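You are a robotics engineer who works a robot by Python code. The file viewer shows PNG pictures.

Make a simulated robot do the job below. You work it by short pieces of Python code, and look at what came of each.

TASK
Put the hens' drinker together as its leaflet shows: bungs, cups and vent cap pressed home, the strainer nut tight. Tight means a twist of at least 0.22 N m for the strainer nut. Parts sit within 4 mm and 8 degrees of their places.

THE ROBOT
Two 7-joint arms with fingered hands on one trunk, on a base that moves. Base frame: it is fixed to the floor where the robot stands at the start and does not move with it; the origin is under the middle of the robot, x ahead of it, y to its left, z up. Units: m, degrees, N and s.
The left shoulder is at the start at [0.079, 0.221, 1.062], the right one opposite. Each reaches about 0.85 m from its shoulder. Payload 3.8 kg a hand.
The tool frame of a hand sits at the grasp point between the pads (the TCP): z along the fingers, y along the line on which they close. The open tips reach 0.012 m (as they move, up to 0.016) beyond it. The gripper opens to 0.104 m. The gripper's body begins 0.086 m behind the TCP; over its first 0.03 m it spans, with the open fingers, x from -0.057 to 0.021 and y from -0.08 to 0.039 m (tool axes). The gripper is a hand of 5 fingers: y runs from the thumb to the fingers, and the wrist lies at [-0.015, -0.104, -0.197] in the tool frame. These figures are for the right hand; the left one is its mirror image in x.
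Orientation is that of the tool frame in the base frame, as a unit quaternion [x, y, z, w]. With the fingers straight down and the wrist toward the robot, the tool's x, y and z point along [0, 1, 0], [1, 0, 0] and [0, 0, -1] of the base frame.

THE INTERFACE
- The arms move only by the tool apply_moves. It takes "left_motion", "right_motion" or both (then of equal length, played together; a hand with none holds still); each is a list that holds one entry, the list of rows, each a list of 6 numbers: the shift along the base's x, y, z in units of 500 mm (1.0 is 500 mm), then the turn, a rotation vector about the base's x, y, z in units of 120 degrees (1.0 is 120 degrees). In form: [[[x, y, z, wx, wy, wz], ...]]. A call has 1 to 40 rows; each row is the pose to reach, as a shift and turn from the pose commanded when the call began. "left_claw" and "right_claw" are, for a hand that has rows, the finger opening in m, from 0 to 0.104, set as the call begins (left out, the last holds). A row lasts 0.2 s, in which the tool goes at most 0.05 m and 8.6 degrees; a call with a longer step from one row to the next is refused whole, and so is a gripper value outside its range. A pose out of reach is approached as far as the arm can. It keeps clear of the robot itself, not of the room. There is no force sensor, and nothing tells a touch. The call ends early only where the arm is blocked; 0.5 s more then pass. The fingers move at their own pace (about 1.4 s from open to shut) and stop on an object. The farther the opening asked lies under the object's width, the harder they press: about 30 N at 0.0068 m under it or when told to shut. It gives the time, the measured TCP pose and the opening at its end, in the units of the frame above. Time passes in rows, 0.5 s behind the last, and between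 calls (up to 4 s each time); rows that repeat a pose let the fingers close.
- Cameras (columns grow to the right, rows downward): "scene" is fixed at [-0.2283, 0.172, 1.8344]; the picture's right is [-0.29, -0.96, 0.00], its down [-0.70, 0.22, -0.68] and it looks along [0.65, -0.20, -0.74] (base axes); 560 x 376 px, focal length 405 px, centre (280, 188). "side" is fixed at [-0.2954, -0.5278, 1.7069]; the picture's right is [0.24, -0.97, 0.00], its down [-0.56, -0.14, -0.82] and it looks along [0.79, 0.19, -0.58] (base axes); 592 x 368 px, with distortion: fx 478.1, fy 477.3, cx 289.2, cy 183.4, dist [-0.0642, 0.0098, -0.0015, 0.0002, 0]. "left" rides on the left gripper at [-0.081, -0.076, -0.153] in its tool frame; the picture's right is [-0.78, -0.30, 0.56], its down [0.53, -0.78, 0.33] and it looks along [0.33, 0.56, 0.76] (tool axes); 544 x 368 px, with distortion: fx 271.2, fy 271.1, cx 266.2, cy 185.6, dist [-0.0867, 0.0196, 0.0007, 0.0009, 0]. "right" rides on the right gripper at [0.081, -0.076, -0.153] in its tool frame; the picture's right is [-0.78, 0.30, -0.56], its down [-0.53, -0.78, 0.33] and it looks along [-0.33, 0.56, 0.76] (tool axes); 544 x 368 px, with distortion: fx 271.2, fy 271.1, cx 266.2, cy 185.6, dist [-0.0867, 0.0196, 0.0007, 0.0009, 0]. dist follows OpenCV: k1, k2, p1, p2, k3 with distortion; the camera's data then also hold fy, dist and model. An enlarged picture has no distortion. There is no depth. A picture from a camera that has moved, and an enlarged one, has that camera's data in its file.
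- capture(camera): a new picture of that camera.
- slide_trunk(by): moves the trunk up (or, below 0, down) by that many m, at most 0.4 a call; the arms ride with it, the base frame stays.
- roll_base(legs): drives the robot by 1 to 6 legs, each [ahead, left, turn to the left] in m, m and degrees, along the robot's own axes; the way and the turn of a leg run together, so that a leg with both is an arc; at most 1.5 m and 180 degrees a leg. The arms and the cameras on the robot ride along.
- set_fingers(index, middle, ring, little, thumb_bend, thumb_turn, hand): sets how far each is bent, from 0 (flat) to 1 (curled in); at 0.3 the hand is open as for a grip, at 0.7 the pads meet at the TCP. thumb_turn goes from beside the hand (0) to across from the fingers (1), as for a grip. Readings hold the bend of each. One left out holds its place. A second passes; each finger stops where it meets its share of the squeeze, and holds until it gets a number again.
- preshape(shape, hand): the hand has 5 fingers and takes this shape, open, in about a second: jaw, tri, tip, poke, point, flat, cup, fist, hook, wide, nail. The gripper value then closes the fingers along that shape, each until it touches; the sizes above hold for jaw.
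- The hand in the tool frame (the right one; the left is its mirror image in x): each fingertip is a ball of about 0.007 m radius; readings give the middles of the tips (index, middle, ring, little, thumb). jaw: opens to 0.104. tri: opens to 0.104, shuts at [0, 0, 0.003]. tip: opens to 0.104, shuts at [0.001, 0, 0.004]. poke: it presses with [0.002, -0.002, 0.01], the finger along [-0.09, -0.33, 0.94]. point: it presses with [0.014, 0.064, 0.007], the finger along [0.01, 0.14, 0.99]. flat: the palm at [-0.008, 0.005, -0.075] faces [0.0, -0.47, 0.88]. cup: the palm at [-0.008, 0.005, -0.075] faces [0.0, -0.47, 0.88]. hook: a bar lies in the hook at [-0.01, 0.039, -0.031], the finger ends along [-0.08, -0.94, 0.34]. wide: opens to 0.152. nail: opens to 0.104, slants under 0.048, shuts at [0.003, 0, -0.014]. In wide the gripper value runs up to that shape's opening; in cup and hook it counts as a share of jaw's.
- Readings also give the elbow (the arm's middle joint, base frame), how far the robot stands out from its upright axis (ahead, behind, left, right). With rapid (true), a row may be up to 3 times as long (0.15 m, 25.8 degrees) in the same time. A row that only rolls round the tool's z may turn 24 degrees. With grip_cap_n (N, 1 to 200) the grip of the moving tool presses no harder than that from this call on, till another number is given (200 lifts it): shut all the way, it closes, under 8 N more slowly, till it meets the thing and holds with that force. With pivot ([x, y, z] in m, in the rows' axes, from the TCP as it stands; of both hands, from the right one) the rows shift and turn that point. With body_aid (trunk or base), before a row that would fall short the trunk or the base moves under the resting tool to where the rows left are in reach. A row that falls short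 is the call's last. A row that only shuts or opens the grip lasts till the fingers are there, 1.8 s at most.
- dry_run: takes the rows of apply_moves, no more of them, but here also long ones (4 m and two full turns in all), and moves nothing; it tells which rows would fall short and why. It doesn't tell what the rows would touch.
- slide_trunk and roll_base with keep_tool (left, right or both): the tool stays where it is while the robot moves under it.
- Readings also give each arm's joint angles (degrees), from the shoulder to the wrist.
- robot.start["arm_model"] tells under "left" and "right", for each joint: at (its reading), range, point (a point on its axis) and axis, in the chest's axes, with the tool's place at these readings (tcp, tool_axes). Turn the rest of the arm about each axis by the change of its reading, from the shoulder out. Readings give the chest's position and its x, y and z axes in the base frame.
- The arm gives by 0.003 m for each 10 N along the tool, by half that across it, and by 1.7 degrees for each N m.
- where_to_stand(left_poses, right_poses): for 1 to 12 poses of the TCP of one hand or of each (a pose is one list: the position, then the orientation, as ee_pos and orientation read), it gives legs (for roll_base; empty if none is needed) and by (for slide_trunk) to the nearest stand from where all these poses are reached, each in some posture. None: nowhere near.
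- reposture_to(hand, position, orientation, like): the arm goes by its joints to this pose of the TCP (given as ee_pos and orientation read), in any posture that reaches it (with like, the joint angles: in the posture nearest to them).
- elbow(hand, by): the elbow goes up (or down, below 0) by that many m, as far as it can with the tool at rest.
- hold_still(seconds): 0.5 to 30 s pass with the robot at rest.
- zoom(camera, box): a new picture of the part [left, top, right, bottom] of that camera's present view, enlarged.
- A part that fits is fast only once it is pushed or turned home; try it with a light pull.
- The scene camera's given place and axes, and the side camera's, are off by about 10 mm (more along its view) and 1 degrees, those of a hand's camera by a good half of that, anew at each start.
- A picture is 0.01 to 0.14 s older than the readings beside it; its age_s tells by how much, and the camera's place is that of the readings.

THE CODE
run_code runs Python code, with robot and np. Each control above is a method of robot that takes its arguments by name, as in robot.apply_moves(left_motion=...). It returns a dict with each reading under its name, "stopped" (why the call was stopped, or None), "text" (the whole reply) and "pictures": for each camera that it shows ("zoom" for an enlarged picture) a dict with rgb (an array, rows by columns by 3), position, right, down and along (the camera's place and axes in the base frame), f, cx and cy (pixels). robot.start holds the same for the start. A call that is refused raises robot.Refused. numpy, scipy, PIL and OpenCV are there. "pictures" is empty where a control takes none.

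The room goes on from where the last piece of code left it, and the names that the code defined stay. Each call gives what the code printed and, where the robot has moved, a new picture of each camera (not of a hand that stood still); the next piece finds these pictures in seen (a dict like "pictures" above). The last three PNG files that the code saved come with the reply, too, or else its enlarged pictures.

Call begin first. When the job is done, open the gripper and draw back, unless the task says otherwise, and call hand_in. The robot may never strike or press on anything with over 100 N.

Request:
begin()

```text
The code runs in /workdir/runs/start0.
clock: 0.0
left_ee_pos: [0.5694, -0.0151, 1.2212]
left_orientation: [0.707, 0.707, 0.0, 0.0]
left_gripper_width: 0.1038
left_shape: jaw
left_bend: [0.3, 0.3, 0.3, 0.3, 0.3, 0.97]
left_fingertips: [[-0.0057, 0.0584, 0.0031], [0.0114, 0.0592, 0.004], [0.0282, 0.0597, -0.0005], [0.0427, 0.0567, -0.019], [0.0, -0.0588, 0.0027]]
left_joint angles: [123.3, -1.8, -44.5, 58.4, 46.9, -115.2, 42.6]
left_elbow: [0.3467, 0.1934, 1.1784]
right_ee_pos: [0.346, -0.3566, 1.1881]
right_orientation: [0.707, 0.707, 0.0, -0.001]
right_gripper_width: 0.1035
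right_shape: jaw
right_bend: [0.3, 0.3, 0.3, 0.3, 0.3, 0.97]
right_fingertips: [[0.0059, 0.0577, 0.0029], [-0.0115, 0.0587, 0.0034], [-0.0279, 0.0594, 0.0001], [-0.0432, 0.0566, -0.0184], [0.0, -0.0586, 0.0025]]
right_joint angles: [37.1, 100.9, 36.2, 112.9, 108.9, -105.5, 30.2]
right_elbow: [0.0736, -0.503, 1.1373]
trunk travel left (down, up): [-0.15, 0.306]
robot x, y, heading: [-0.0007, 0.0035, -0.2]
stands out: [0.646, 0.316, 0.29, 0.575]
chest position: [0.04, -0.0006, 1.0702]
chest axes: [[0.97, 0.0, -0.243], [0.0, 1.0, 0.0001], [0.243, -0.0001, 0.97]]
at 0 s; pictures: scene, right, left, side
```

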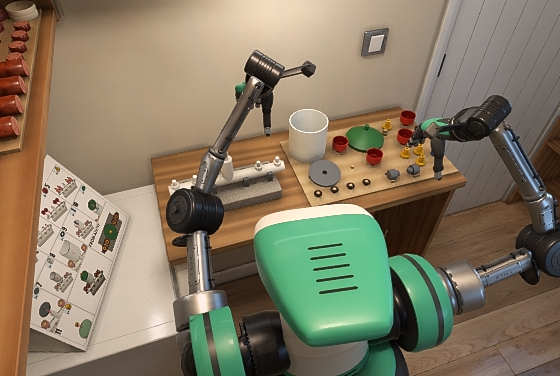

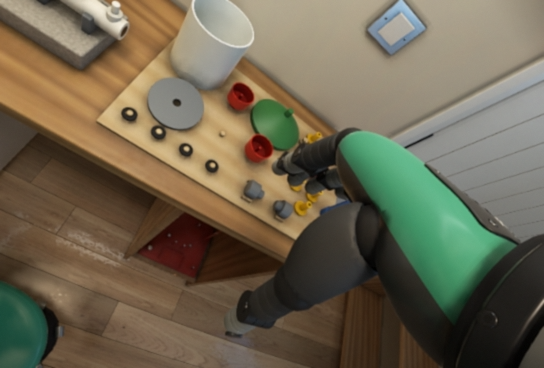

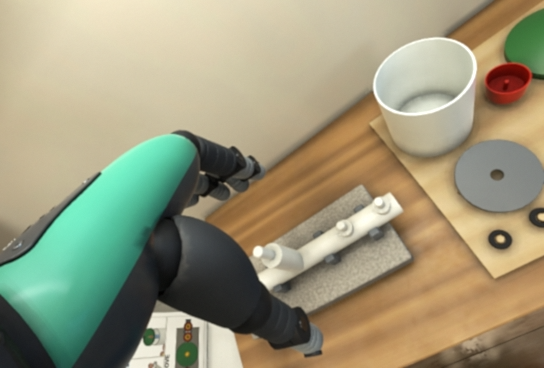

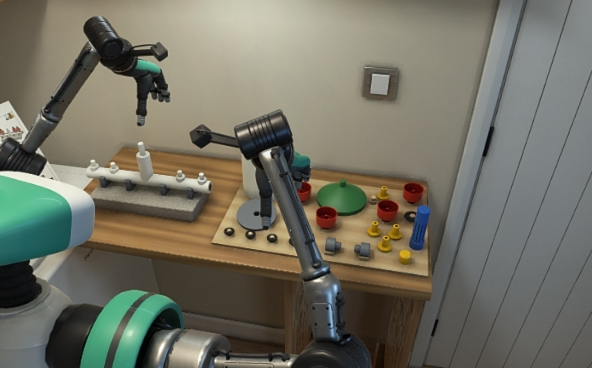

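```python
from PIL import Image
import json
print(robot.start.keys())
def save(p,name):
    Image.fromarray(np.asarray(p['rgb']).astype(np.uint8)).save(name)
r=robot.zoom(camera='scene',box=[20,150,140,360]); p=r['pictures']['zoom']; print(r['text']); print(p['rgb'].shape); save(p,'a.png')
r=robot.zoom(camera='scene',box=[270,95,460,215]); save(r['pictures']['zoom'],'b.png')
r=robot.zoom(camera='side',box=[200,150,440,290]); save(r['pictures']['zoom'],'c.png')
print(robot.start['arm_model'])
```

```text
dict_keys(['stopped', 'text', 'clock', 'left_ee_pos', 'left_orientation', 'left_gripper_width', 'left_shape', 'left_bend', 'left_fingertips', 'left_joint angles', 'left_elbow', 'right_ee_pos', 'right_orientation', 'right_gripper_width', 'right_shape', 'right_bend', 'right_fingertips', 'right_joint angles', 'right_elbow', 'trunk travel left (down, up)', 'robot x, y, heading', 'stands out', 'chest position', 'chest axes', 'pictures', 'arm_model'])
1.79 times; it has an f, cx and cy of its own
(376, 560, 3)
{'left': {'at': [123.35, -1.84, -44.48, 58.36, 46.87, -115.17, 42.63], 'range': [[-66.0, 170.0], [-23.0, 147.0], [-147.0, 147.0], [2.0, 144.0], [-164.0, 164.0], [-115.0, 115.0], [-172.0, 172.0]], 'point': [[0.0397, 0.1522, 0.0002], [0.0397, 0.2212, 0.0002], [0.1128, 0.2184, 0.0483], [0.2713, 0.1912, 0.178], [0.3079, 0.1369, 0.2652], [0.3275, 0.0002, 0.4403], [0.3702, 0.0002, 0.4057]], 'axis': [[0.0, -1.0, 0.0001], [-0.55, 0.0001, 0.8352], [-0.8348, 0.0321, -0.5497], [0.3662, -0.7132, -0.5977], [-0.0878, 0.6129, -0.7852], [-0.4257, -0.7358, -0.5267], [-0.7778, 0.0, 0.6286]], 'slides': [False, False, False, False, False, False, False], 'tcp': [0.4767, -0.0148, 0.2743], 'tool_axes': [[0.0, 1.0, 0.0], [0.9701, 0.0, 0.2429], [0.2429, 0.0, -0.9701]]}, 'right': {'at': [37.09, 100.87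, 36.16, 112.93, 108.88, -105.51, 30.23], 'range': [[-66.0, 170.0], [-23.0, 147.0], [-147.0, 147.0], [2.0, 144.0], [-164.0, 164.0], [-115.0, 115.0], [-172.0, 172.0]], 'point': [[0.0396, -0.152, 0.0002], [0.0396, -0.221, 0.0002], [0.0297, -0.307, 0.0134], [0.0151, -0.5045, 0.0722], [0.0485, -0.479, 0.1729], [0.1188, -0.3708, 0.3548], [0.1616, -0.3708, 0.3202]], 'axis': [[0.0, -1.0, 0.0001], [-0.7975, 0.0, -0.6033], [-0.1138, -0.982, 0.1505], [-0.9489, 0.1523, 0.2762], [0.3153, 0.4853, 0.8156], [0.3164, -0.864, 0.3917], [0.7778, -0.0001, -0.6285]], 'slides': [False, False, False, False, False, False, False], 'tcp': [0.2681, -0.3558, 0.1888], 'tool_axes': [[0.0, 1.0, -0.0002], [0.97, 0.0001, 0.243], [0.243, -0.0002, -0.97]]}}
at 0 s; pictures: a.png, b.png, c.png
```

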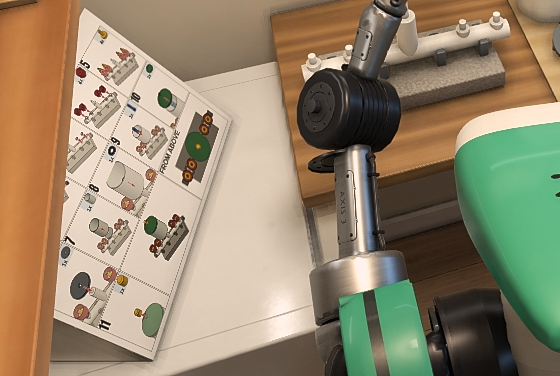

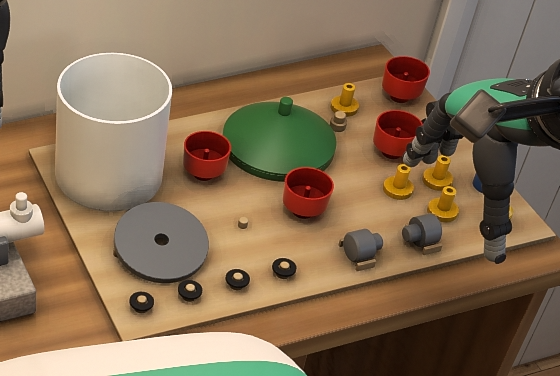

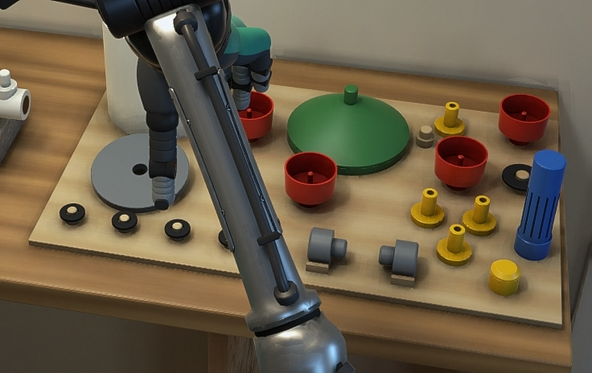

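```python
import cv2
from scipy.spatial.transform import Rotation as Rot
print({k:(v if k!='rgb' else v.shape) for k,v in robot.start['pictures']['left'].items()})
print({k:(v if k!='rgb' else v.shape) for k,v in p.items()})
def zoomsave(cam,box,name):
    r=robot.zoom(camera=cam,box=list(map(float,box))); q=r['pictures']['zoom']; save(q,name); return q
ims=[]
for box in [[35,150,135,217],[25,215,125,282],[20,285,120,352]]:
    ims.append(robot.zoom(camera='scene',box=box)['pictures']['zoom'])
for i,q in enumerate(ims): save(q,f'z{i}.png')
```

```text
{'position': array([ 0.4933, -0.0967,  1.3754]), 'right': array([-0.2966, -0.7754, -0.5574]), 'down': array([-0.7765,  0.5357, -0.3319]), 'along': array([ 0.556 ,  0.3344, -0.761 ]), 'f': 271.2, 'cx': 266.2, 'cy': 185.6, 'fy': 271.1, 'dist': array([-0.0867,  0.0196,  0.0007,  0.0009,  0.    ]), 'model': 'radial', 'age_s': 0.038, 'rgb': (368, 544, 3)}
{'position': array([-0.2283,  0.172 ,  1.8344]), 'right': array([-0.2921, -0.9564,  0.    ]), 'down': array([-0.705 ,  0.2153, -0.6758]), 'along': array([ 0.6463, -0.1974, -0.7371]), 'f': 725.4, 'cx': 501.3, 'cy': 68.0, 'age_s': 0.032, 'rgb': (376, 560, 3)}
at 0 s; pictures: z0.png, z1.png, z2.png
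```

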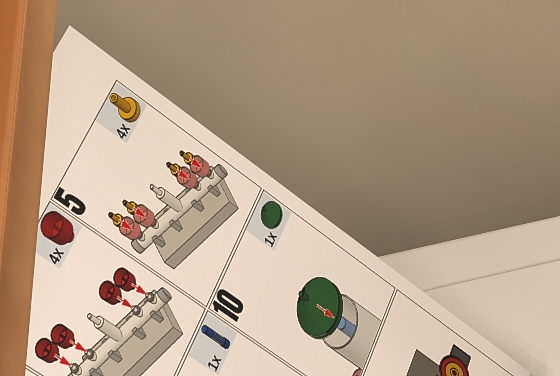

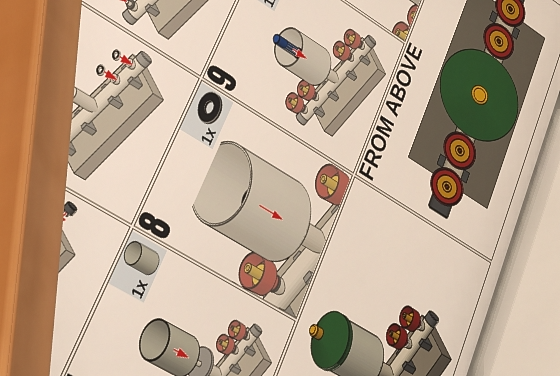

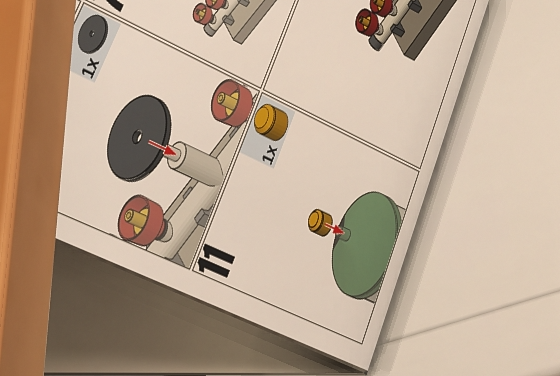

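```python
lib = r'''
import numpy as np, cv2
from PIL import Image
from scipy.spatial.transform import Rotation as Rot
np.set_printoptions(precision=4,suppress=True,linewidth=160)
def save(p,name):
    a=p['rgb'] if isinstance(p,dict) else p
    Image.fromarray(np.asarray(a).astype(np.uint8)).save(name)
def Kd(p):
    K=np.array([[p['f'],0,p['cx']],[0,p.get('fy',p['f']),p['cy']],[0,0,1.]])
    return K,np.array(p.get('dist',np.zeros(5)),float)
def Rc(p): return np.array([p['right'],p['down'],p['along']],float).T
def ray(p,uv):
    K,d=Kd(p)
    n=cv2.undistortPointsIter(np.array([[uv]],float),K,d,None,None,(3,50,1e-9))[0,0]
    v=Rc(p)@np.array([n[0],n[1],1]); return np.array(p['position'],float),v/np.linalg.norm(v)
def onz(p,uv,z):
    o,v=ray(p,uv); return o+v*(z-o[2])/v[2]
def proj(p,X):
    X=np.atleast_2d(np.array(X,float)); K,d=Kd(p)
    c=(X-np.array(p['position']))@Rc(p)
    uv=cv2.projectPoints(c.reshape(-1,1,3),np.zeros(3),np.zeros(3),K,d)[0].reshape(-1,2)
    return uv if len(uv)>1 else uv[0]
def tri(*obs):
    A=np.zeros((3,3));b=np.zeros(3);rs=[]
    for p,uv in obs:
        o,v=ray(p,uv);M=np.eye(3)-np.outer(v,v);A+=M;b+=M@o;rs.append((o,M))
    X=np.linalg.solve(A,b)
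    return X,np.array([np.linalg.norm(M@(X-o)) for o,M in rs])
'''
open('lib.py','w').write(lib); exec(lib)
S=robot.start['pictures']; sc=S['scene']; sd=S['side']; pl=S['left']; pr=S['right']
print('lid knob',tri((sc,(367,126)),(sd,(342.5,181)),(pr,(289,113))))
print('disc',tri((sc,(324.5,172.5)),(sd,(256.5,213)),(pr,(177,102)),(pl,(497,175))))
print('pipe top',tri((sd,(140,143)),(pl,(258,251))))
print('washer',tri((sc,(318,193.5)),(sd,(229,231)),(pr,(129,114)),(pl,(500,239))))
print('board corner',tri((sc,(311,207)),(sd,(212,242)),(pr,(97,121)),(pl,(494,277))))
for z in (0.7,0.75,0.8,0.85):
    print(z,onz(sc,(130,215),z),onz(sc,(87,350),z))
print('leaflet top corner',tri((sc,(47,154.5)),(sd,(9,101))))
```

```text
lid knob (array([ 0.7105, -0.4175,  0.9915]), array([0.0132, 0.0108, 0.0025]))
disc (array([ 0.6007, -0.2266,  0.9382]), array([0.0159, 0.0086, 0.0056, 0.0069]))
pipe top (array([0.6187, 0.0755, 1.0981]), array([0.0075, 0.0075]))
washer (array([ 0.5302, -0.1788,  0.9275]), array([0.0141, 0.0094, 0.0056, 0.0071]))
board corner (array([ 0.4953, -0.1462,  0.9135]), array([0.0131, 0.01  , 0.0061, 0.0067]))
0.7 [0.7978 0.4201 0.7   ] [0.3387 0.5598 0.7   ]
0.75 [0.7526 0.4092 0.75  ] [0.3137 0.5427 0.75  ]
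0.8 [0.7073 0.3983 0.8   ] [0.2888 0.5256 0.8   ]
0.85 [0.6621 0.3873 0.85  ] [0.2638 0.5085 0.85  ]
leaflet top corner (array([0.6719, 0.5148, 1.1387]), array([0.0057, 0.0057]))
at 0 s; pictures: none, as the robot has not moved
```

```python
lib2 = r'''
ST={'r':robot.start}
def upd(r):
    if 'left_ee_pos' in r: ST['r']=r
    return r
def pose(h):
    r=ST['r']; return np.array(r[h+'_ee_pos'],float),Rot.from_quat(r[h+'_orientation'])
R0=Rot.from_matrix(np.array([[0,1,0],[1,0,0],[0,0,-1.]]).T)
def RZ(a): return Rot.from_euler('z',a,degrees=True)
def RX(a): return Rot.from_euler('x',a,degrees=True)
def RY(a): return Rot.from_euler('y',a,degrees=True)
def rows_for(h,wps,step=0.04,astep=7.5,start=None):
    p0,r0=start if start is not None else pose(h); pc,rc=p0,r0; rows=[]
    for w in wps:
        p,r=w[0],w[1]; st=w[2] if len(w)>2 else step
        p=pc if p is None else np.array(p,float); r=rc if r is None else r
        dv=(r*rc.inv()).as_rotvec()
        n=max(1,int(np.ceil(max(np.linalg.norm(p-pc)/st,np.degrees(np.linalg.norm(dv))/astep)-1e-9)))
        for i in range(1,n+1):
            pi=pc+(p-pc)*i/n; ri=Rot.from_rotvec(dv*i/n)*rc
            rows.append(list((pi-p0)/0.5)+list(np.degrees((ri*r0.inv()).as_rotvec())/120))
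        pc,rc=p,r
    return [[float(x) for x in r] for r in rows]
def brief(h):
    r=ST['r']; p,q=pose(h); e=(q*R0.inv()).as_rotvec(degrees=True)
    print(h,'t=%.1f'%r['clock'],p,'rot',np.round(e,1),'w',r[h+'_gripper_width'],'J',r[h+'_joint angles'],'stopped:',r['stopped'])
def go(h,wps,claw=None,step=0.04,astep=7.5,quiet=False,**kw):
    rows=rows_for(h,wps,step,astep)
    a={h+'_motion':[rows]}
    if claw is not None: a[h+'_claw']=float(claw)
    r=upd(robot.apply_moves(**a,**kw))
    if not quiet or r['stopped']: brief(h)
    return r
def dry(h,wps,step=0.15,astep=25):
    r=robot.dry_run(**{h+'_motion':[rows_for(h,wps,step,astep)]}); print(r['text']); return r
def cap(c): return robot.capture(camera=c)['pictures'][c]
def zoom(cam,box,name=None):
    q=robot.zoom(camera=cam,box=[float(x) for x in box])['pictures']['zoom']
    if name: save(q,name)
    return q
'''
open('lib2.py','w').write(lib2); exec(lib2)
for z in (1.3,1.4,1.5,1.6): print(z,onz(sc,(52,0),z),onz(sc,(45,150),z),onz(sc,(28,376),z))
Rv=RZ(25)*RX(35)*R0
print(Rv.apply([0.33,0.56,0.76]),np.array([0.45,0.22,1.12])+Rv.apply([-0.081,-0.076,-0.153]))
dry('left',[([0.45,0.22,1.15],Rv)])
Rv=RZ(60)*RY(-20)*R0
print(Rv.apply([0.33,0.56,0.76]),np.array([0.45,0.22,1.12])+Rv.apply([-0.081,-0.076,-0.153]))
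dry('left',[([0.45,0.22,1.15],Rv)])
```

```text
1.3 [1.2076 0.4761 1.3   ] [0.4712 0.4395 1.3   ] [0.0264 0.425  1.3   ]
1.4 [0.9389 0.4192 1.4   ] [0.3403 0.3894 1.4   ] [-0.0212  0.3777  1.4   ]
1.5 [0.6702 0.3623 1.5   ] [0.2094 0.3394 1.5   ] [-0.0689  0.3303  1.5   ]
1.6 [0.4015 0.3054 1.6   ] [0.0785 0.2893 1.6   ] [-0.1166  0.283   1.6   ]
[ 0.2091  0.8767 -0.4333] [0.4462 0.0482 1.1989]
every row is in reach
left fingertips at the last pose, as now bent (base frame): [[0.504, 0.242, 1.145], [0.499, 0.255, 1.154], [0.495, 0.266, 1.167], [0.492, 0.266, 1.191], [0.396, 0.196, 1.149]]
[ 0.1073  0.8458 -0.5226] [0.4583 0.0723 1.2378]
left hand would fall short: row 3 (row 3: joint 1, 6 at its end (1 is at the shoulder); short by 0.011 m and 2.0 degrees; another posture of the arm reaches the last pose; with body_aid the robot looks for a place from which the rows are in reach)
left fingertips at the last pose, as now bent (base frame): [[0.483, 0.265, 1.168], [0.469, 0.275, 1.167], [0.454, 0.283, 1.171], [0.437, 0.282, 1.188], [0.423, 0.173, 1.129]]
at 0 s; pictures: scene, side
```

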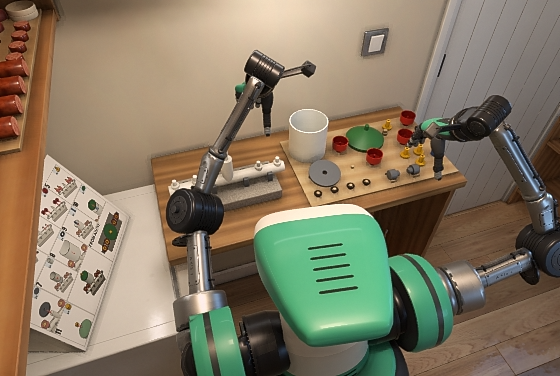

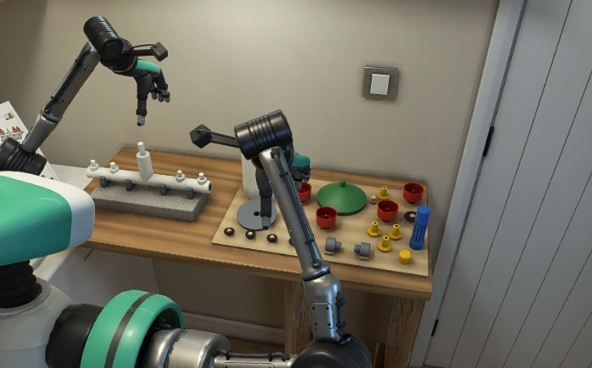

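```python
Rv=RZ(20)*RX(35)*R0
r=go('left',[([0.52,0.15,1.21],Rv)]); print(r['left_elbow'],r['chest position'])
```

```text
left t=1.9 [0.521  0.1503 1.2091] rot [34.2  6.1 19.6] w 0.1035 J [157.2, 14.7, -109.1, 73.2, 89.1, -115.1, 46.0] stopped: None
[0.2595, 0.268, 1.2866] [0.0414, -0.0007, 1.0706]
at 2 s; pictures: scene, left, side
```

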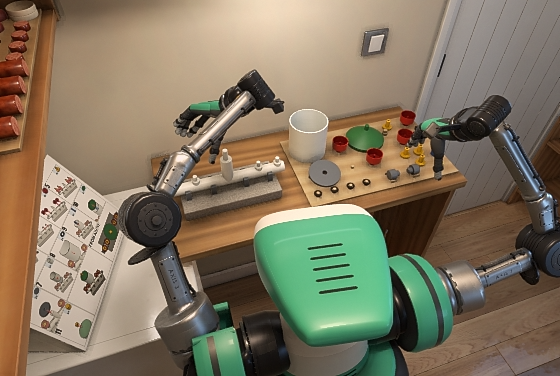

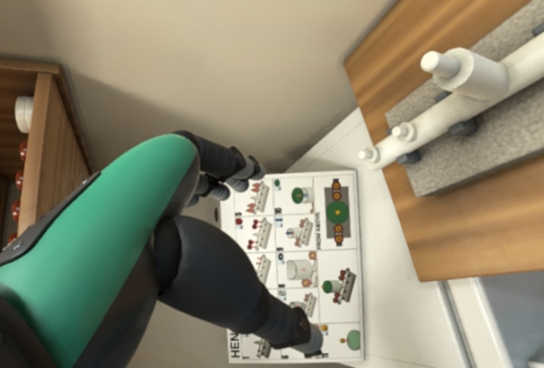

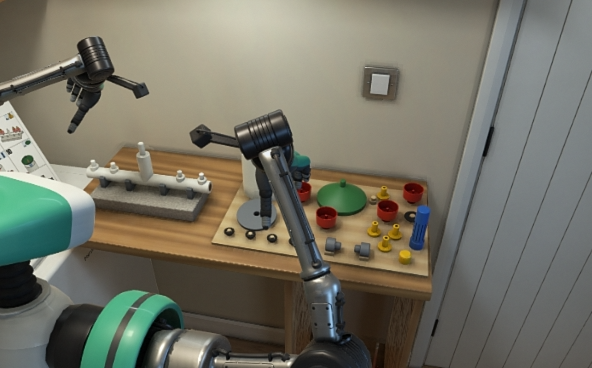

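```python
Rv=RZ(35)*RX(60)*R0
dry('left',[([0.50,0.17,1.21],Rv)])
Rv=RZ(25)*RX(60)*R0
dry('left',[([0.50,0.17,1.21],Rv)])
Rv=RZ(20)*RX(60)*R0
dry('left',[([0.48,0.17,1.19],Rv)])
```

```text
every row is in reach
left fingertips at the last pose, as now bent (base frame): [[0.547, 0.203, 1.205], [0.543, 0.211, 1.219], [0.541, 0.215, 1.236], [0.544, 0.206, 1.258], [0.45, 0.138, 1.211]]
every row is in reach
left fingertips at the last pose, as now bent (base frame): [[0.552, 0.194, 1.205], [0.549, 0.203, 1.219], [0.548, 0.208, 1.236], [0.549, 0.198, 1.258], [0.445, 0.147, 1.211]]
every row is in reach
left fingertips at the last pose, as now bent (base frame): [[0.534, 0.189, 1.185], [0.532, 0.198, 1.199], [0.531, 0.203, 1.216], [0.531, 0.194, 1.238], [0.423, 0.151, 1.191]]
at 2 s; pictures: scene, side
```

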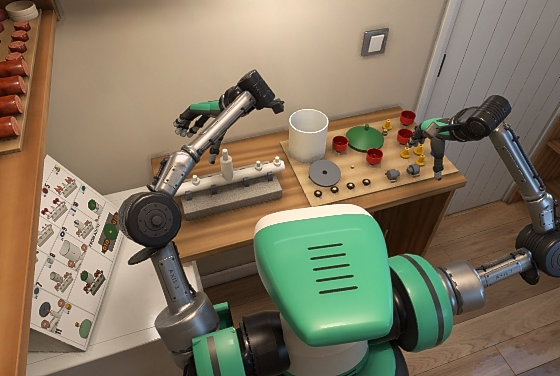

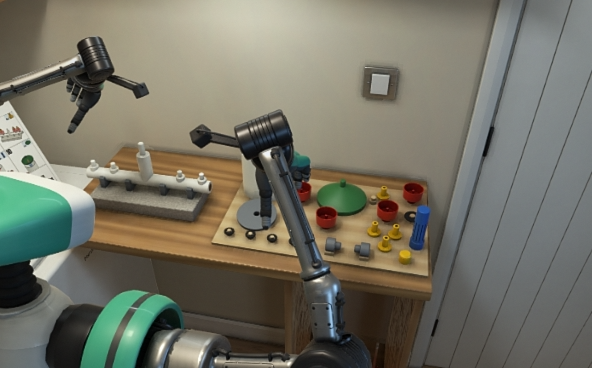

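```python
Rv=RZ(30)*RX(58)*R0
r=go('left',[([0.50,0.17,1.21],Rv)]); print(r['left_elbow'],r['chest position'])
```

```text
left t=3.2 [0.5007 0.1689 1.2113] rot [57.1 15.3 27. ] w 0.1035 J [166.1, -2.9, -137.1, 68.8, 101.9, -115.3, 34.9] stopped: None
[0.2326, 0.1849, 1.3095] [0.0407, -0.001, 1.0724]
at 3 s; pictures: scene, left, side
```

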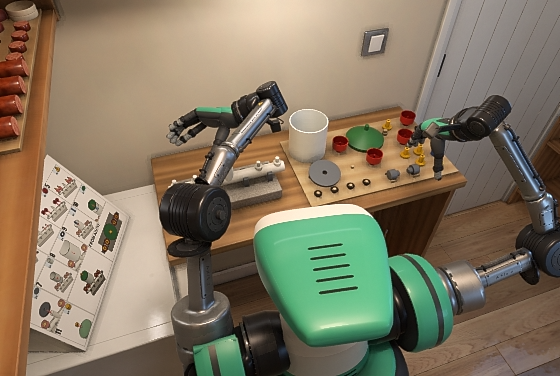

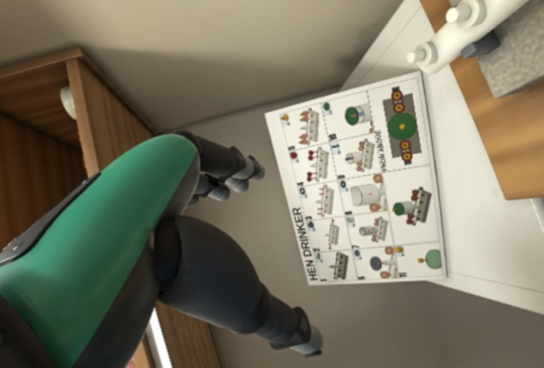

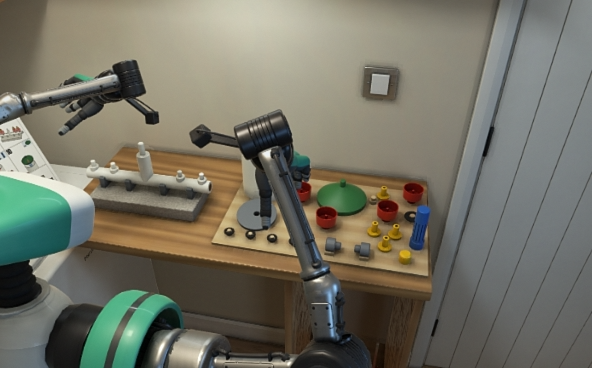

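```python
pL=seen['left']
corn=[(309,285),(265,115),(420,70),(447,278)]  # TL,TR,BR,BL of the sheet
dirs=[ray(pL,c)[1] for c in corn]
W,H=2000,1500
acc=np.zeros((H,W,3));wt=np.zeros((H,W,1))
for cx in (290,340,390,430):
  for cy in (95,145,195,240,270):
    q=zoom('left',[cx-45,cy-30,cx+45,cy+31])
    uv=proj(q,np.array(q['position'])+np.array(dirs))
    M=cv2.getPerspectiveTransform(uv.astype(np.float32),np.float32([[0,0],[W,0],[W,H],[0,H]]))
    h,w=q['rgb'].shape[:2]
    m=np.outer(np.hanning(h),np.hanning(w))**2+1e-6
    im=cv2.warpPerspective(q['rgb'].astype(np.float32),M,(W,H),flags=cv2.INTER_CUBIC); mm=cv2.warpPerspective(m,M,(W,H))[...,None]
    acc+=im*mm;wt+=mm
sheet=np.clip(acc/np.maximum(wt,1e-9),0,255)
save(sheet,'sheet.png'); save(sheet[100:620,:1250],'s1.png'); save(sheet[550:1050],'s2.png')
```

```text
at 3 s; pictures: sheet.png, s1.png, s2.png
```

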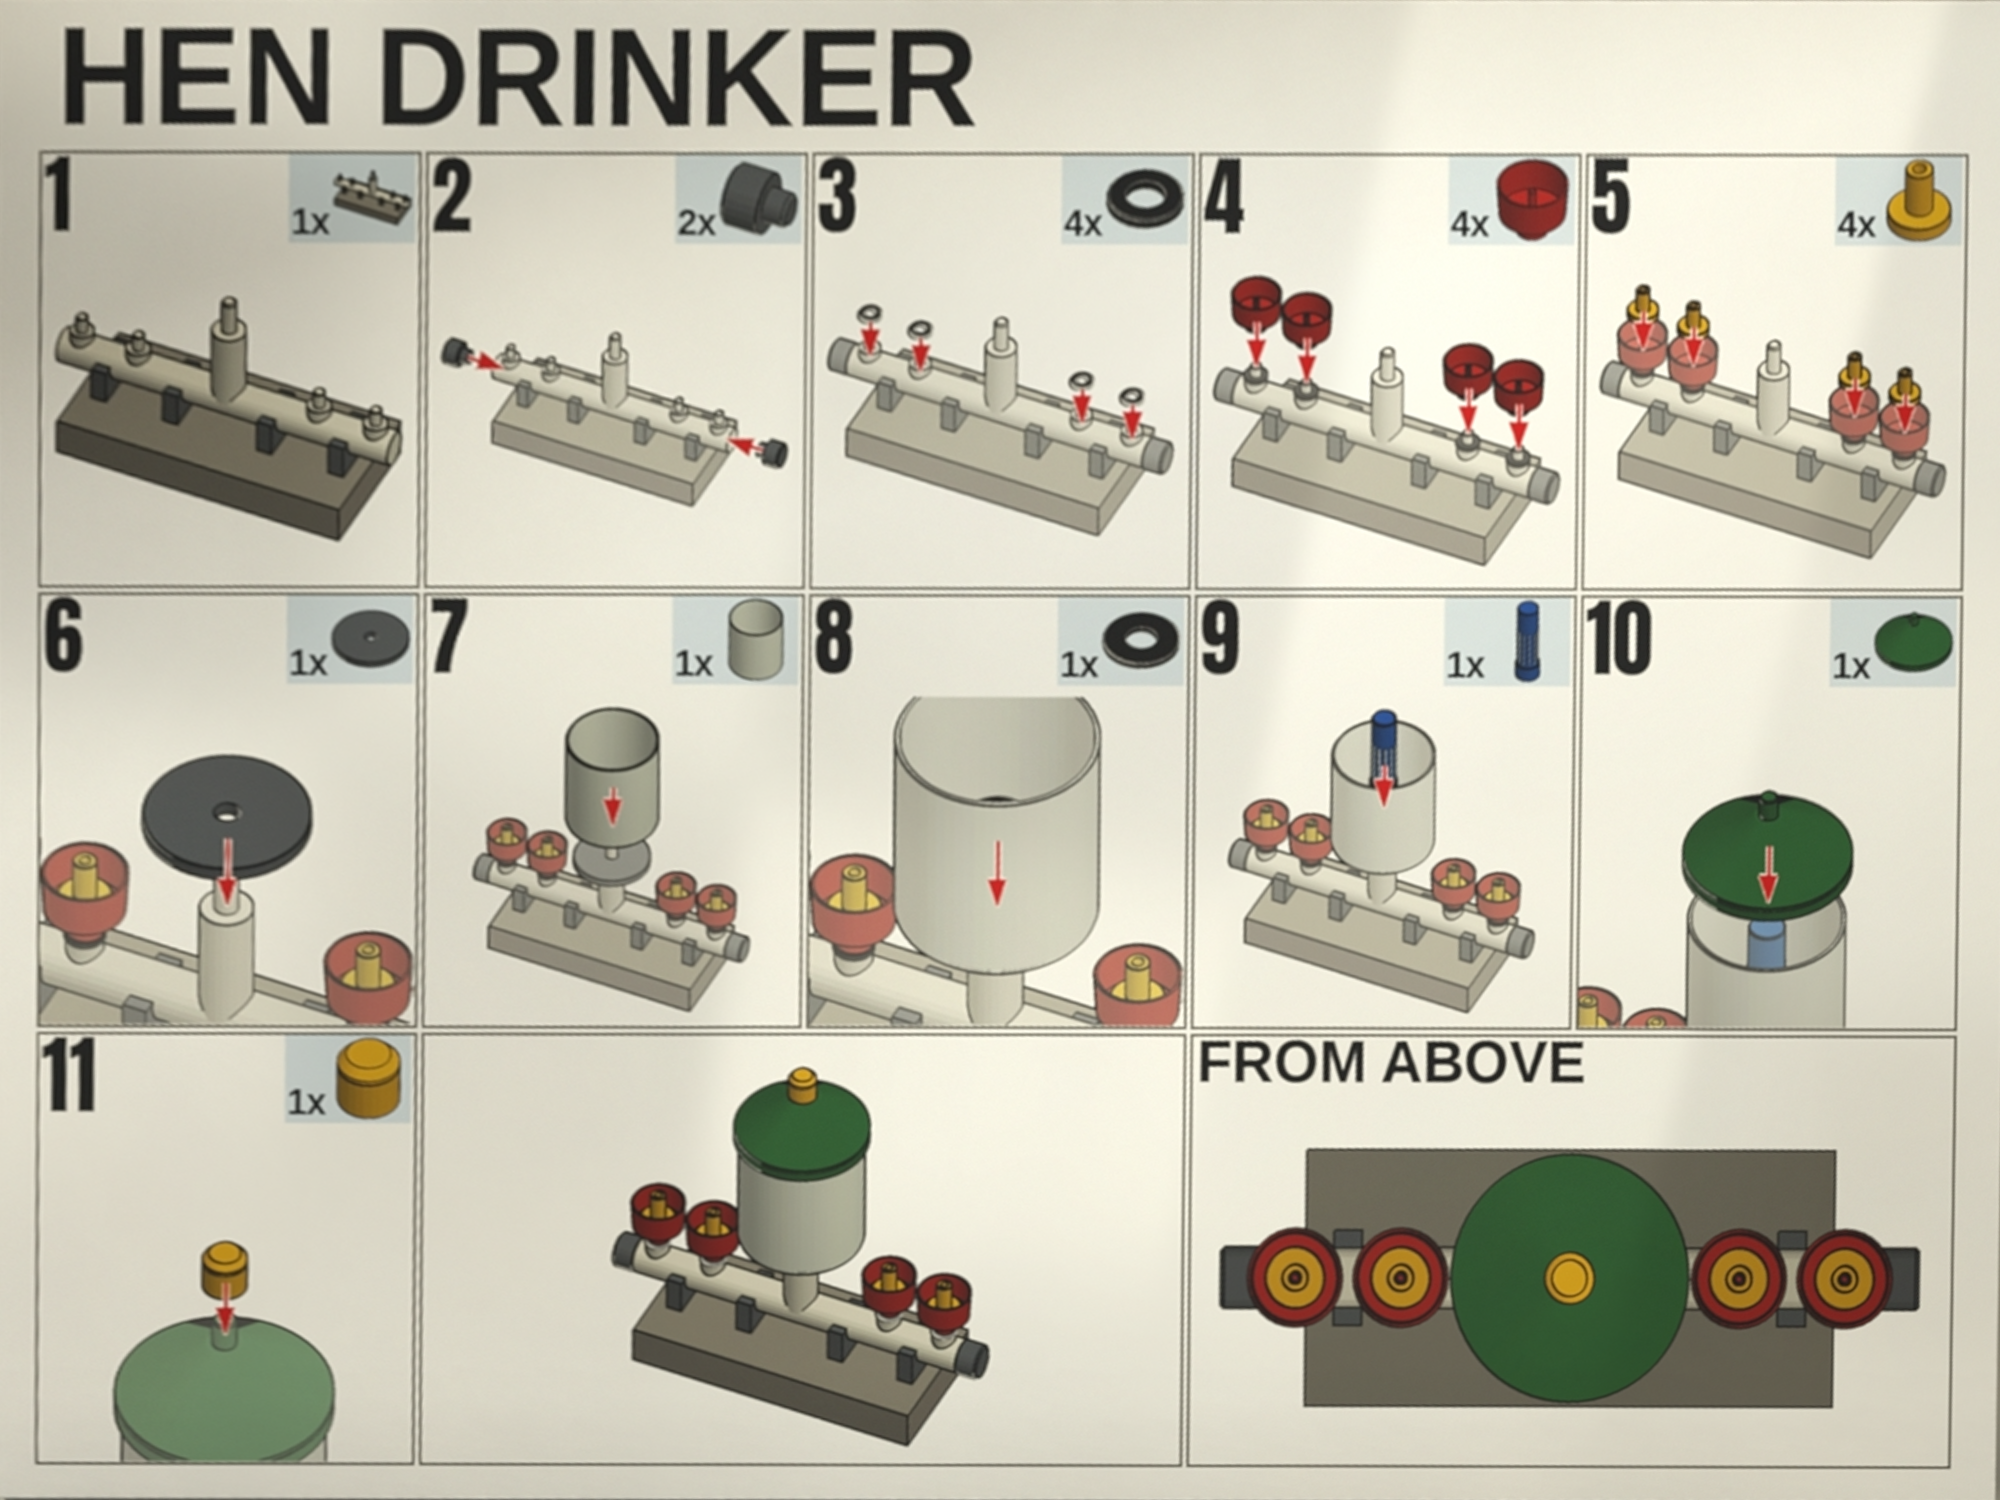

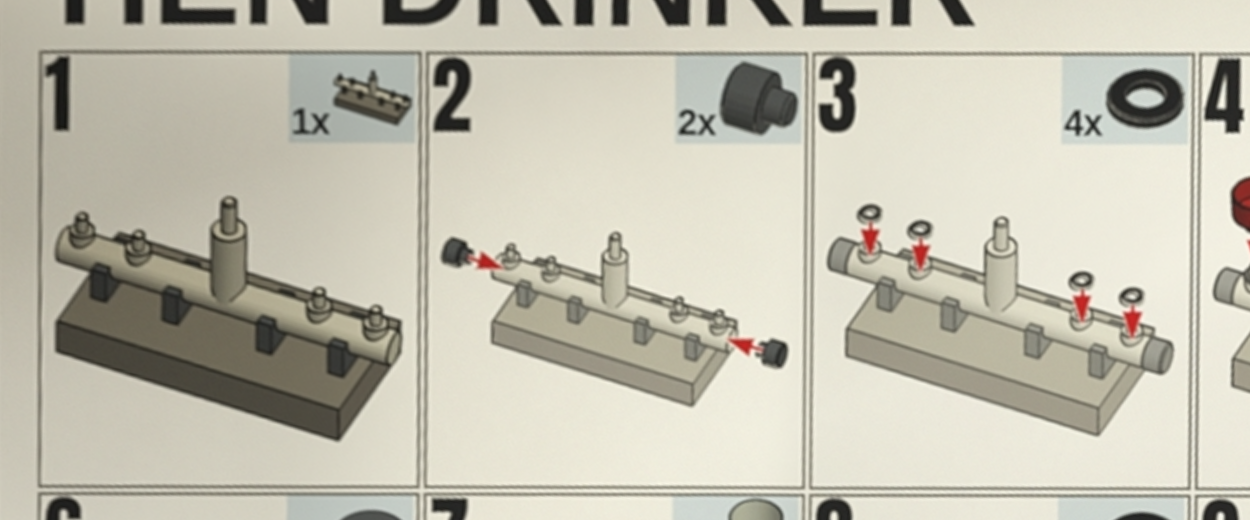

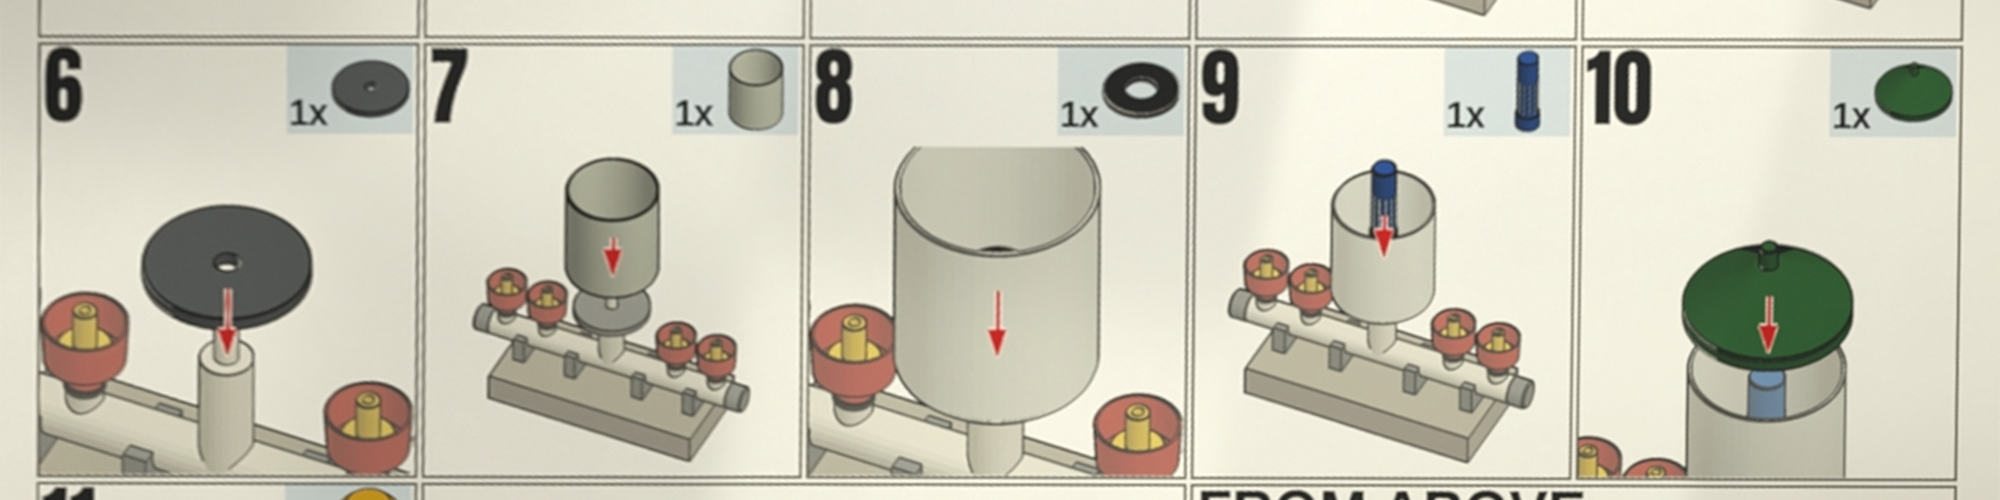

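```python
import time, os
print(os.cpu_count())
t=time.time()
r=go('left',[([0.52,0.12,1.21],RZ(-10)*RX(10)*R0)]); print(time.time()-t)
t=time.time()
q=zoom('side',[70,125,230,225],'a.png'); print(time.time()-t, q['rgb'].shape)
```

```text
2
left t=5.4 [0.5176 0.1217 1.2102] rot [  9.7  -0.7 -10.2] w 0.1035 J [155.6, 34.4, -97.4, 87.3, 100.2, -92.1, 38.2] stopped: None
3.27984881401062
1.2774338722229004 (373, 592, 3)
at 5 s; pictures: scene, left, side, a.png
```

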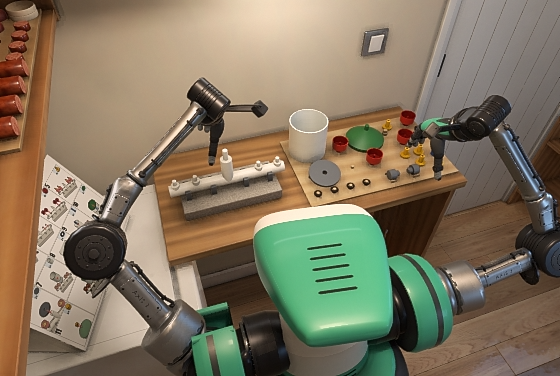

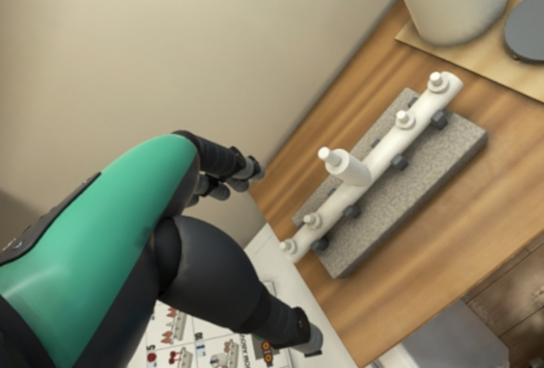

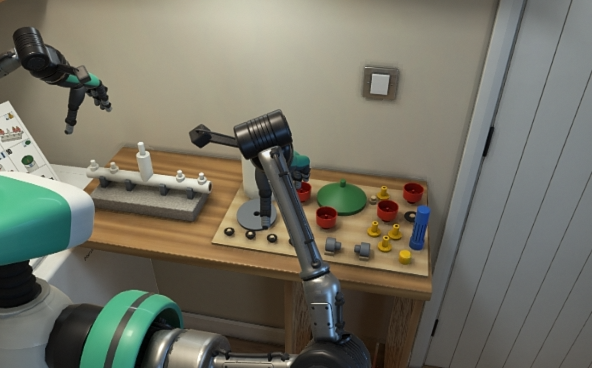

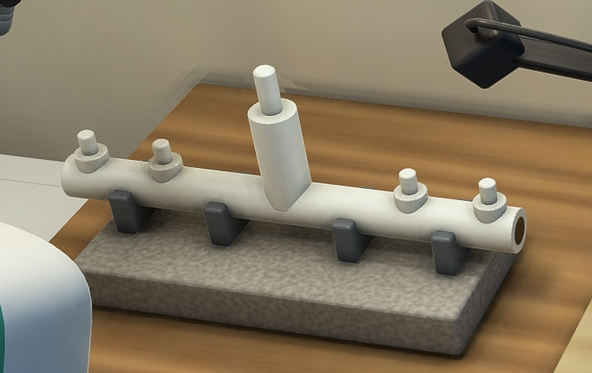

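```python
print(ST['r']['left_elbow'],ST['r']['stands out'])
o,v=ray(pL,(78,48))
o1,a=ray(sc,(52,0));_,b=ray(sc,(28,376));n=np.cross(a,b)
print('shelf corner',o+v*((o1-o)@n)/(v@n))
o,v=ray(pL,(222,366));print('shelf edge',o+v*((o1-o)@n)/(v@n))
for uv in [(167,263),(467,181),(152,158),(401,105)]: print(onz(sc,uv,0.91))
for uv in [(430,293),(426,180),(125,147)]: print(onz(sd,uv,0.91))
```

```text
[0.2424, 0.365, 1.2612] [0.595, 0.316, 0.433, 0.575]
shelf corner [0.8656 0.4111 1.4108]
shelf edge [0.2977 0.4261 1.3236]
[0.412  0.2891 0.91  ]
[ 0.439  -0.6469  0.91  ]
[0.8357 0.2915 0.91  ]
[ 0.858  -0.6421  0.91  ]
[ 0.4658 -0.6585  0.91  ]
[ 0.9089 -0.6439  0.91  ]
[0.868  0.3095 0.91  ]
at 5 s; pictures: none, as the robot has not moved
```

```python
r=upd(robot.roll_base(legs=[[0,-0.16,0]])); print(r['text'])
r=upd(robot.slide_trunk(by=0.10)); print(r['text'])
```

```text
clock: 7.4
left_ee_pos: [0.5182, -0.0436, 1.2094]
left_orientation: [0.763, 0.64, 0.065, -0.057]
left_gripper_width: 0.1035
left_shape: jaw
left_bend: [0.3, 0.3, 0.3, 0.3, 0.3, 0.97]
left_fingertips: [[-0.0057, 0.0584, 0.0031], [0.0114, 0.0592, 0.004], [0.0282, 0.0597, -0.0005], [0.0427, 0.0567, -0.019], [0.0, -0.0588, 0.0027]]
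left_joint angles: [155.6, 34.4, -97.5, 87.2, 100.2, -92.1, 38.2]
left_elbow: [0.2417, 0.1959, 1.2613]
right_ee_pos: [0.3478, -0.5205, 1.1886]
right_orientation: [0.707, 0.708, 0.0, -0.001]
right_gripper_width: 0.1035
right_shape: jaw
right_bend: [0.3, 0.3, 0.3, 0.3, 0.3, 0.97]
right_fingertips: [[0.0059, 0.0577, 0.0029], [-0.0115, 0.0587, 0.0034], [-0.0279, 0.0594, 0.0001], [-0.0432, 0.0566, -0.0184], [0.0, -0.0586, 0.0025]]
right_joint angles: [37.1, 100.9, 36.2, 112.9, 108.9, -105.5, 30.2]
right_elbow: [0.0747, -0.6671, 1.1368]
trunk travel left (down, up): [-0.15, 0.306]
robot x, y, heading: [0.0021, -0.1675, -0.1]
stands out: [0.595, 0.316, 0.431, 0.576]
chest position: [0.0408, -0.1656, 1.0724]
chest axes: [[0.97, 0.002, -0.2431], [-0.0017, 1.0, 0.0014], [0.2431, -0.0009, 0.97]]
clock: 9.2
left_ee_pos: [0.5182, -0.0412, 1.3083]
left_orientation: [0.763, 0.641, 0.064, -0.055]
left_gripper_width: 0.1035
left_shape: jaw
left_bend: [0.3, 0.3, 0.3, 0.3, 0.3, 0.97]
left_fingertips: [[-0.0057, 0.0584, 0.0031], [0.0114, 0.0592, 0.004], [0.0282, 0.0597, -0.0005], [0.0427, 0.0567, -0.019], [0.0, -0.0588, 0.0027]]
left_joint angles: [117.5, 26.9, -58.9, 81.6, 69.4, -110.9, 32.9]
left_elbow: [0.2888, 0.1677, 1.2826]
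right_ee_pos: [0.3486, -0.5185, 1.2878]
right_orientation: [0.706, 0.708, -0.002, -0.002]
right_gripper_width: 0.1035
right_shape: jaw
right_bend: [0.3, 0.3, 0.3, 0.3, 0.3, 0.97]
right_fingertips: [[0.0059, 0.0577, 0.0029], [-0.0115, 0.0587, 0.0034], [-0.0279, 0.0594, 0.0001], [-0.0432, 0.0566, -0.0184], [0.0, -0.0586, 0.0025]]
right_joint angles: [32.2, 108.0, 24.0, 110.8, 111.0, -94.7, 27.1]
right_elbow: [0.0232, -0.6576, 1.2753]
trunk travel left (down, up): [-0.25, 0.206]
robot x, y, heading: [0.0021, -0.167, -0.1]
stands out: [0.596, 0.316, 0.41, 0.569]
chest position: [0.0046, -0.1634, 1.1755]
chest axes: [[0.9933, 0.0019, -0.1153], [-0.0019, 1.0, 0.0002], [0.1153, 0.0, 0.9933]]
at 9 s; pictures: scene, right, left, side
```

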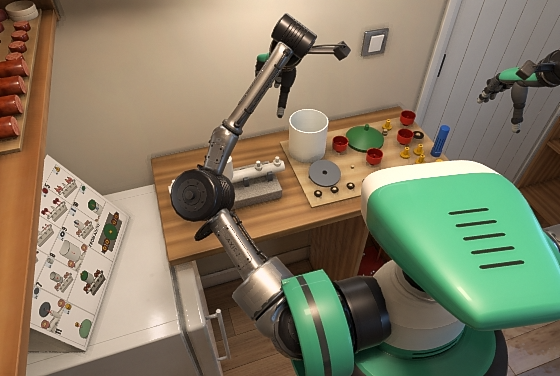

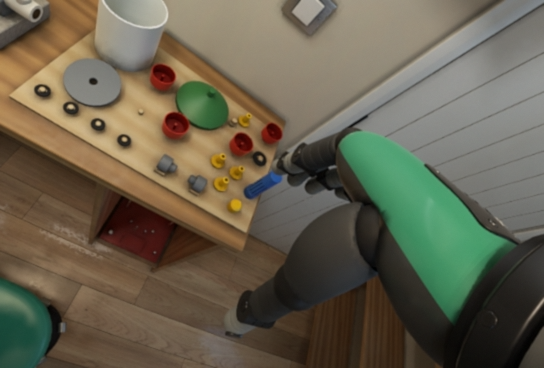

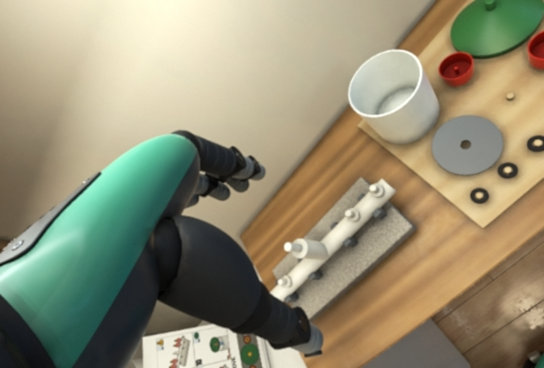

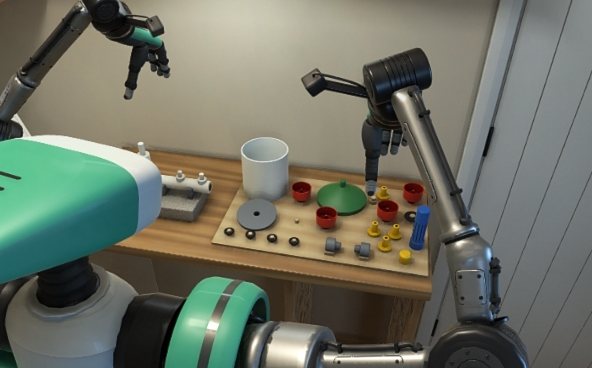

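```python
lib3=r'''
def mosaic(cam,box,nx,ny,scale=None):
    l,t,rr,b=box; w=(rr-l)/nx; h=(b-t)/ny; tiles=[]
    for i in range(nx):
        for j in range(ny):
            tiles.append(zoom(cam,[max(0,l+i*w-3),max(0,t+j*h-3),min(l+(i+1)*w+3,SZ[cam][0]),min(t+(j+1)*h+3,SZ[cam][1])]))
    f=scale or np.median([q['f'] for q in tiles])
    ex=np.array([[(-q['cx'])/q['f'],(-q['cy'])/q['f'],(q['rgb'].shape[1]-1-q['cx'])/q['f'],(q['rgb'].shape[0]-1-q['cy'])/q['f']] for q in tiles])
    x0,y0=ex[:,0].min(),ex[:,1].min(); W=int((ex[:,2].max()-x0)*f);H=int((ex[:,3].max()-y0)*f)
    cx,cy=-x0*f,-y0*f
    acc=np.zeros((H,W,3),np.float32);wt=np.zeros((H,W),np.float32)
    for q in tiles:
        s=f/q['f'];M=np.array([[s,0,cx-s*q['cx']],[0,s,cy-s*q['cy']]])
        hh,ww=q['rgb'].shape[:2]
        m=np.minimum.outer(np.minimum(np.arange(hh),np.arange(hh)[::-1]),np.minimum(np.arange(ww),np.arange(ww)[::-1])).clip(0,12).astype(np.float32)
        mm=cv2.warpAffine(m,M,(W,H)); acc+=cv2.warpAffine(q['rgb'].astype(np.float32),M,(W,H),flags=cv2.INTER_CUBIC,borderMode=cv2.BORDER_REPLICATE)*mm[...,None]; wt+=mm
    q=dict(tiles[0]); q.update(rgb=np.clip(acc/np.maximum(wt,1e-6)[...,None],0,255).astype(np.uint8),f=float(f),cx=float(cx),cy=float(cy),cam=cam)
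    q.pop('fy',None)
    return q
SZ={'scene':(560,376),'side':(592,368),'left':(544,368),'right':(544,368)}
'''
open('lib3.py','w').write(lib3); exec(lib3)
t=time.time()
SD0=mosaic('side',[130,130,450,300],3,3); save(SD0,'a.png'); print(SD0['f'],SD0['rgb'].shape,time.time()-t)
SC0=mosaic('scene',[150,95,470,245],3,2); save(SC0,'b.png'); print(SC0['f'],SC0['rgb'].shape,time.time()-t)
```

```text
2483.2 (967, 1713, 3) 9.950505018234253
1880.7 (723, 1549, 3) 15.615984916687012
at 9 s; pictures: a.png, b.png
```

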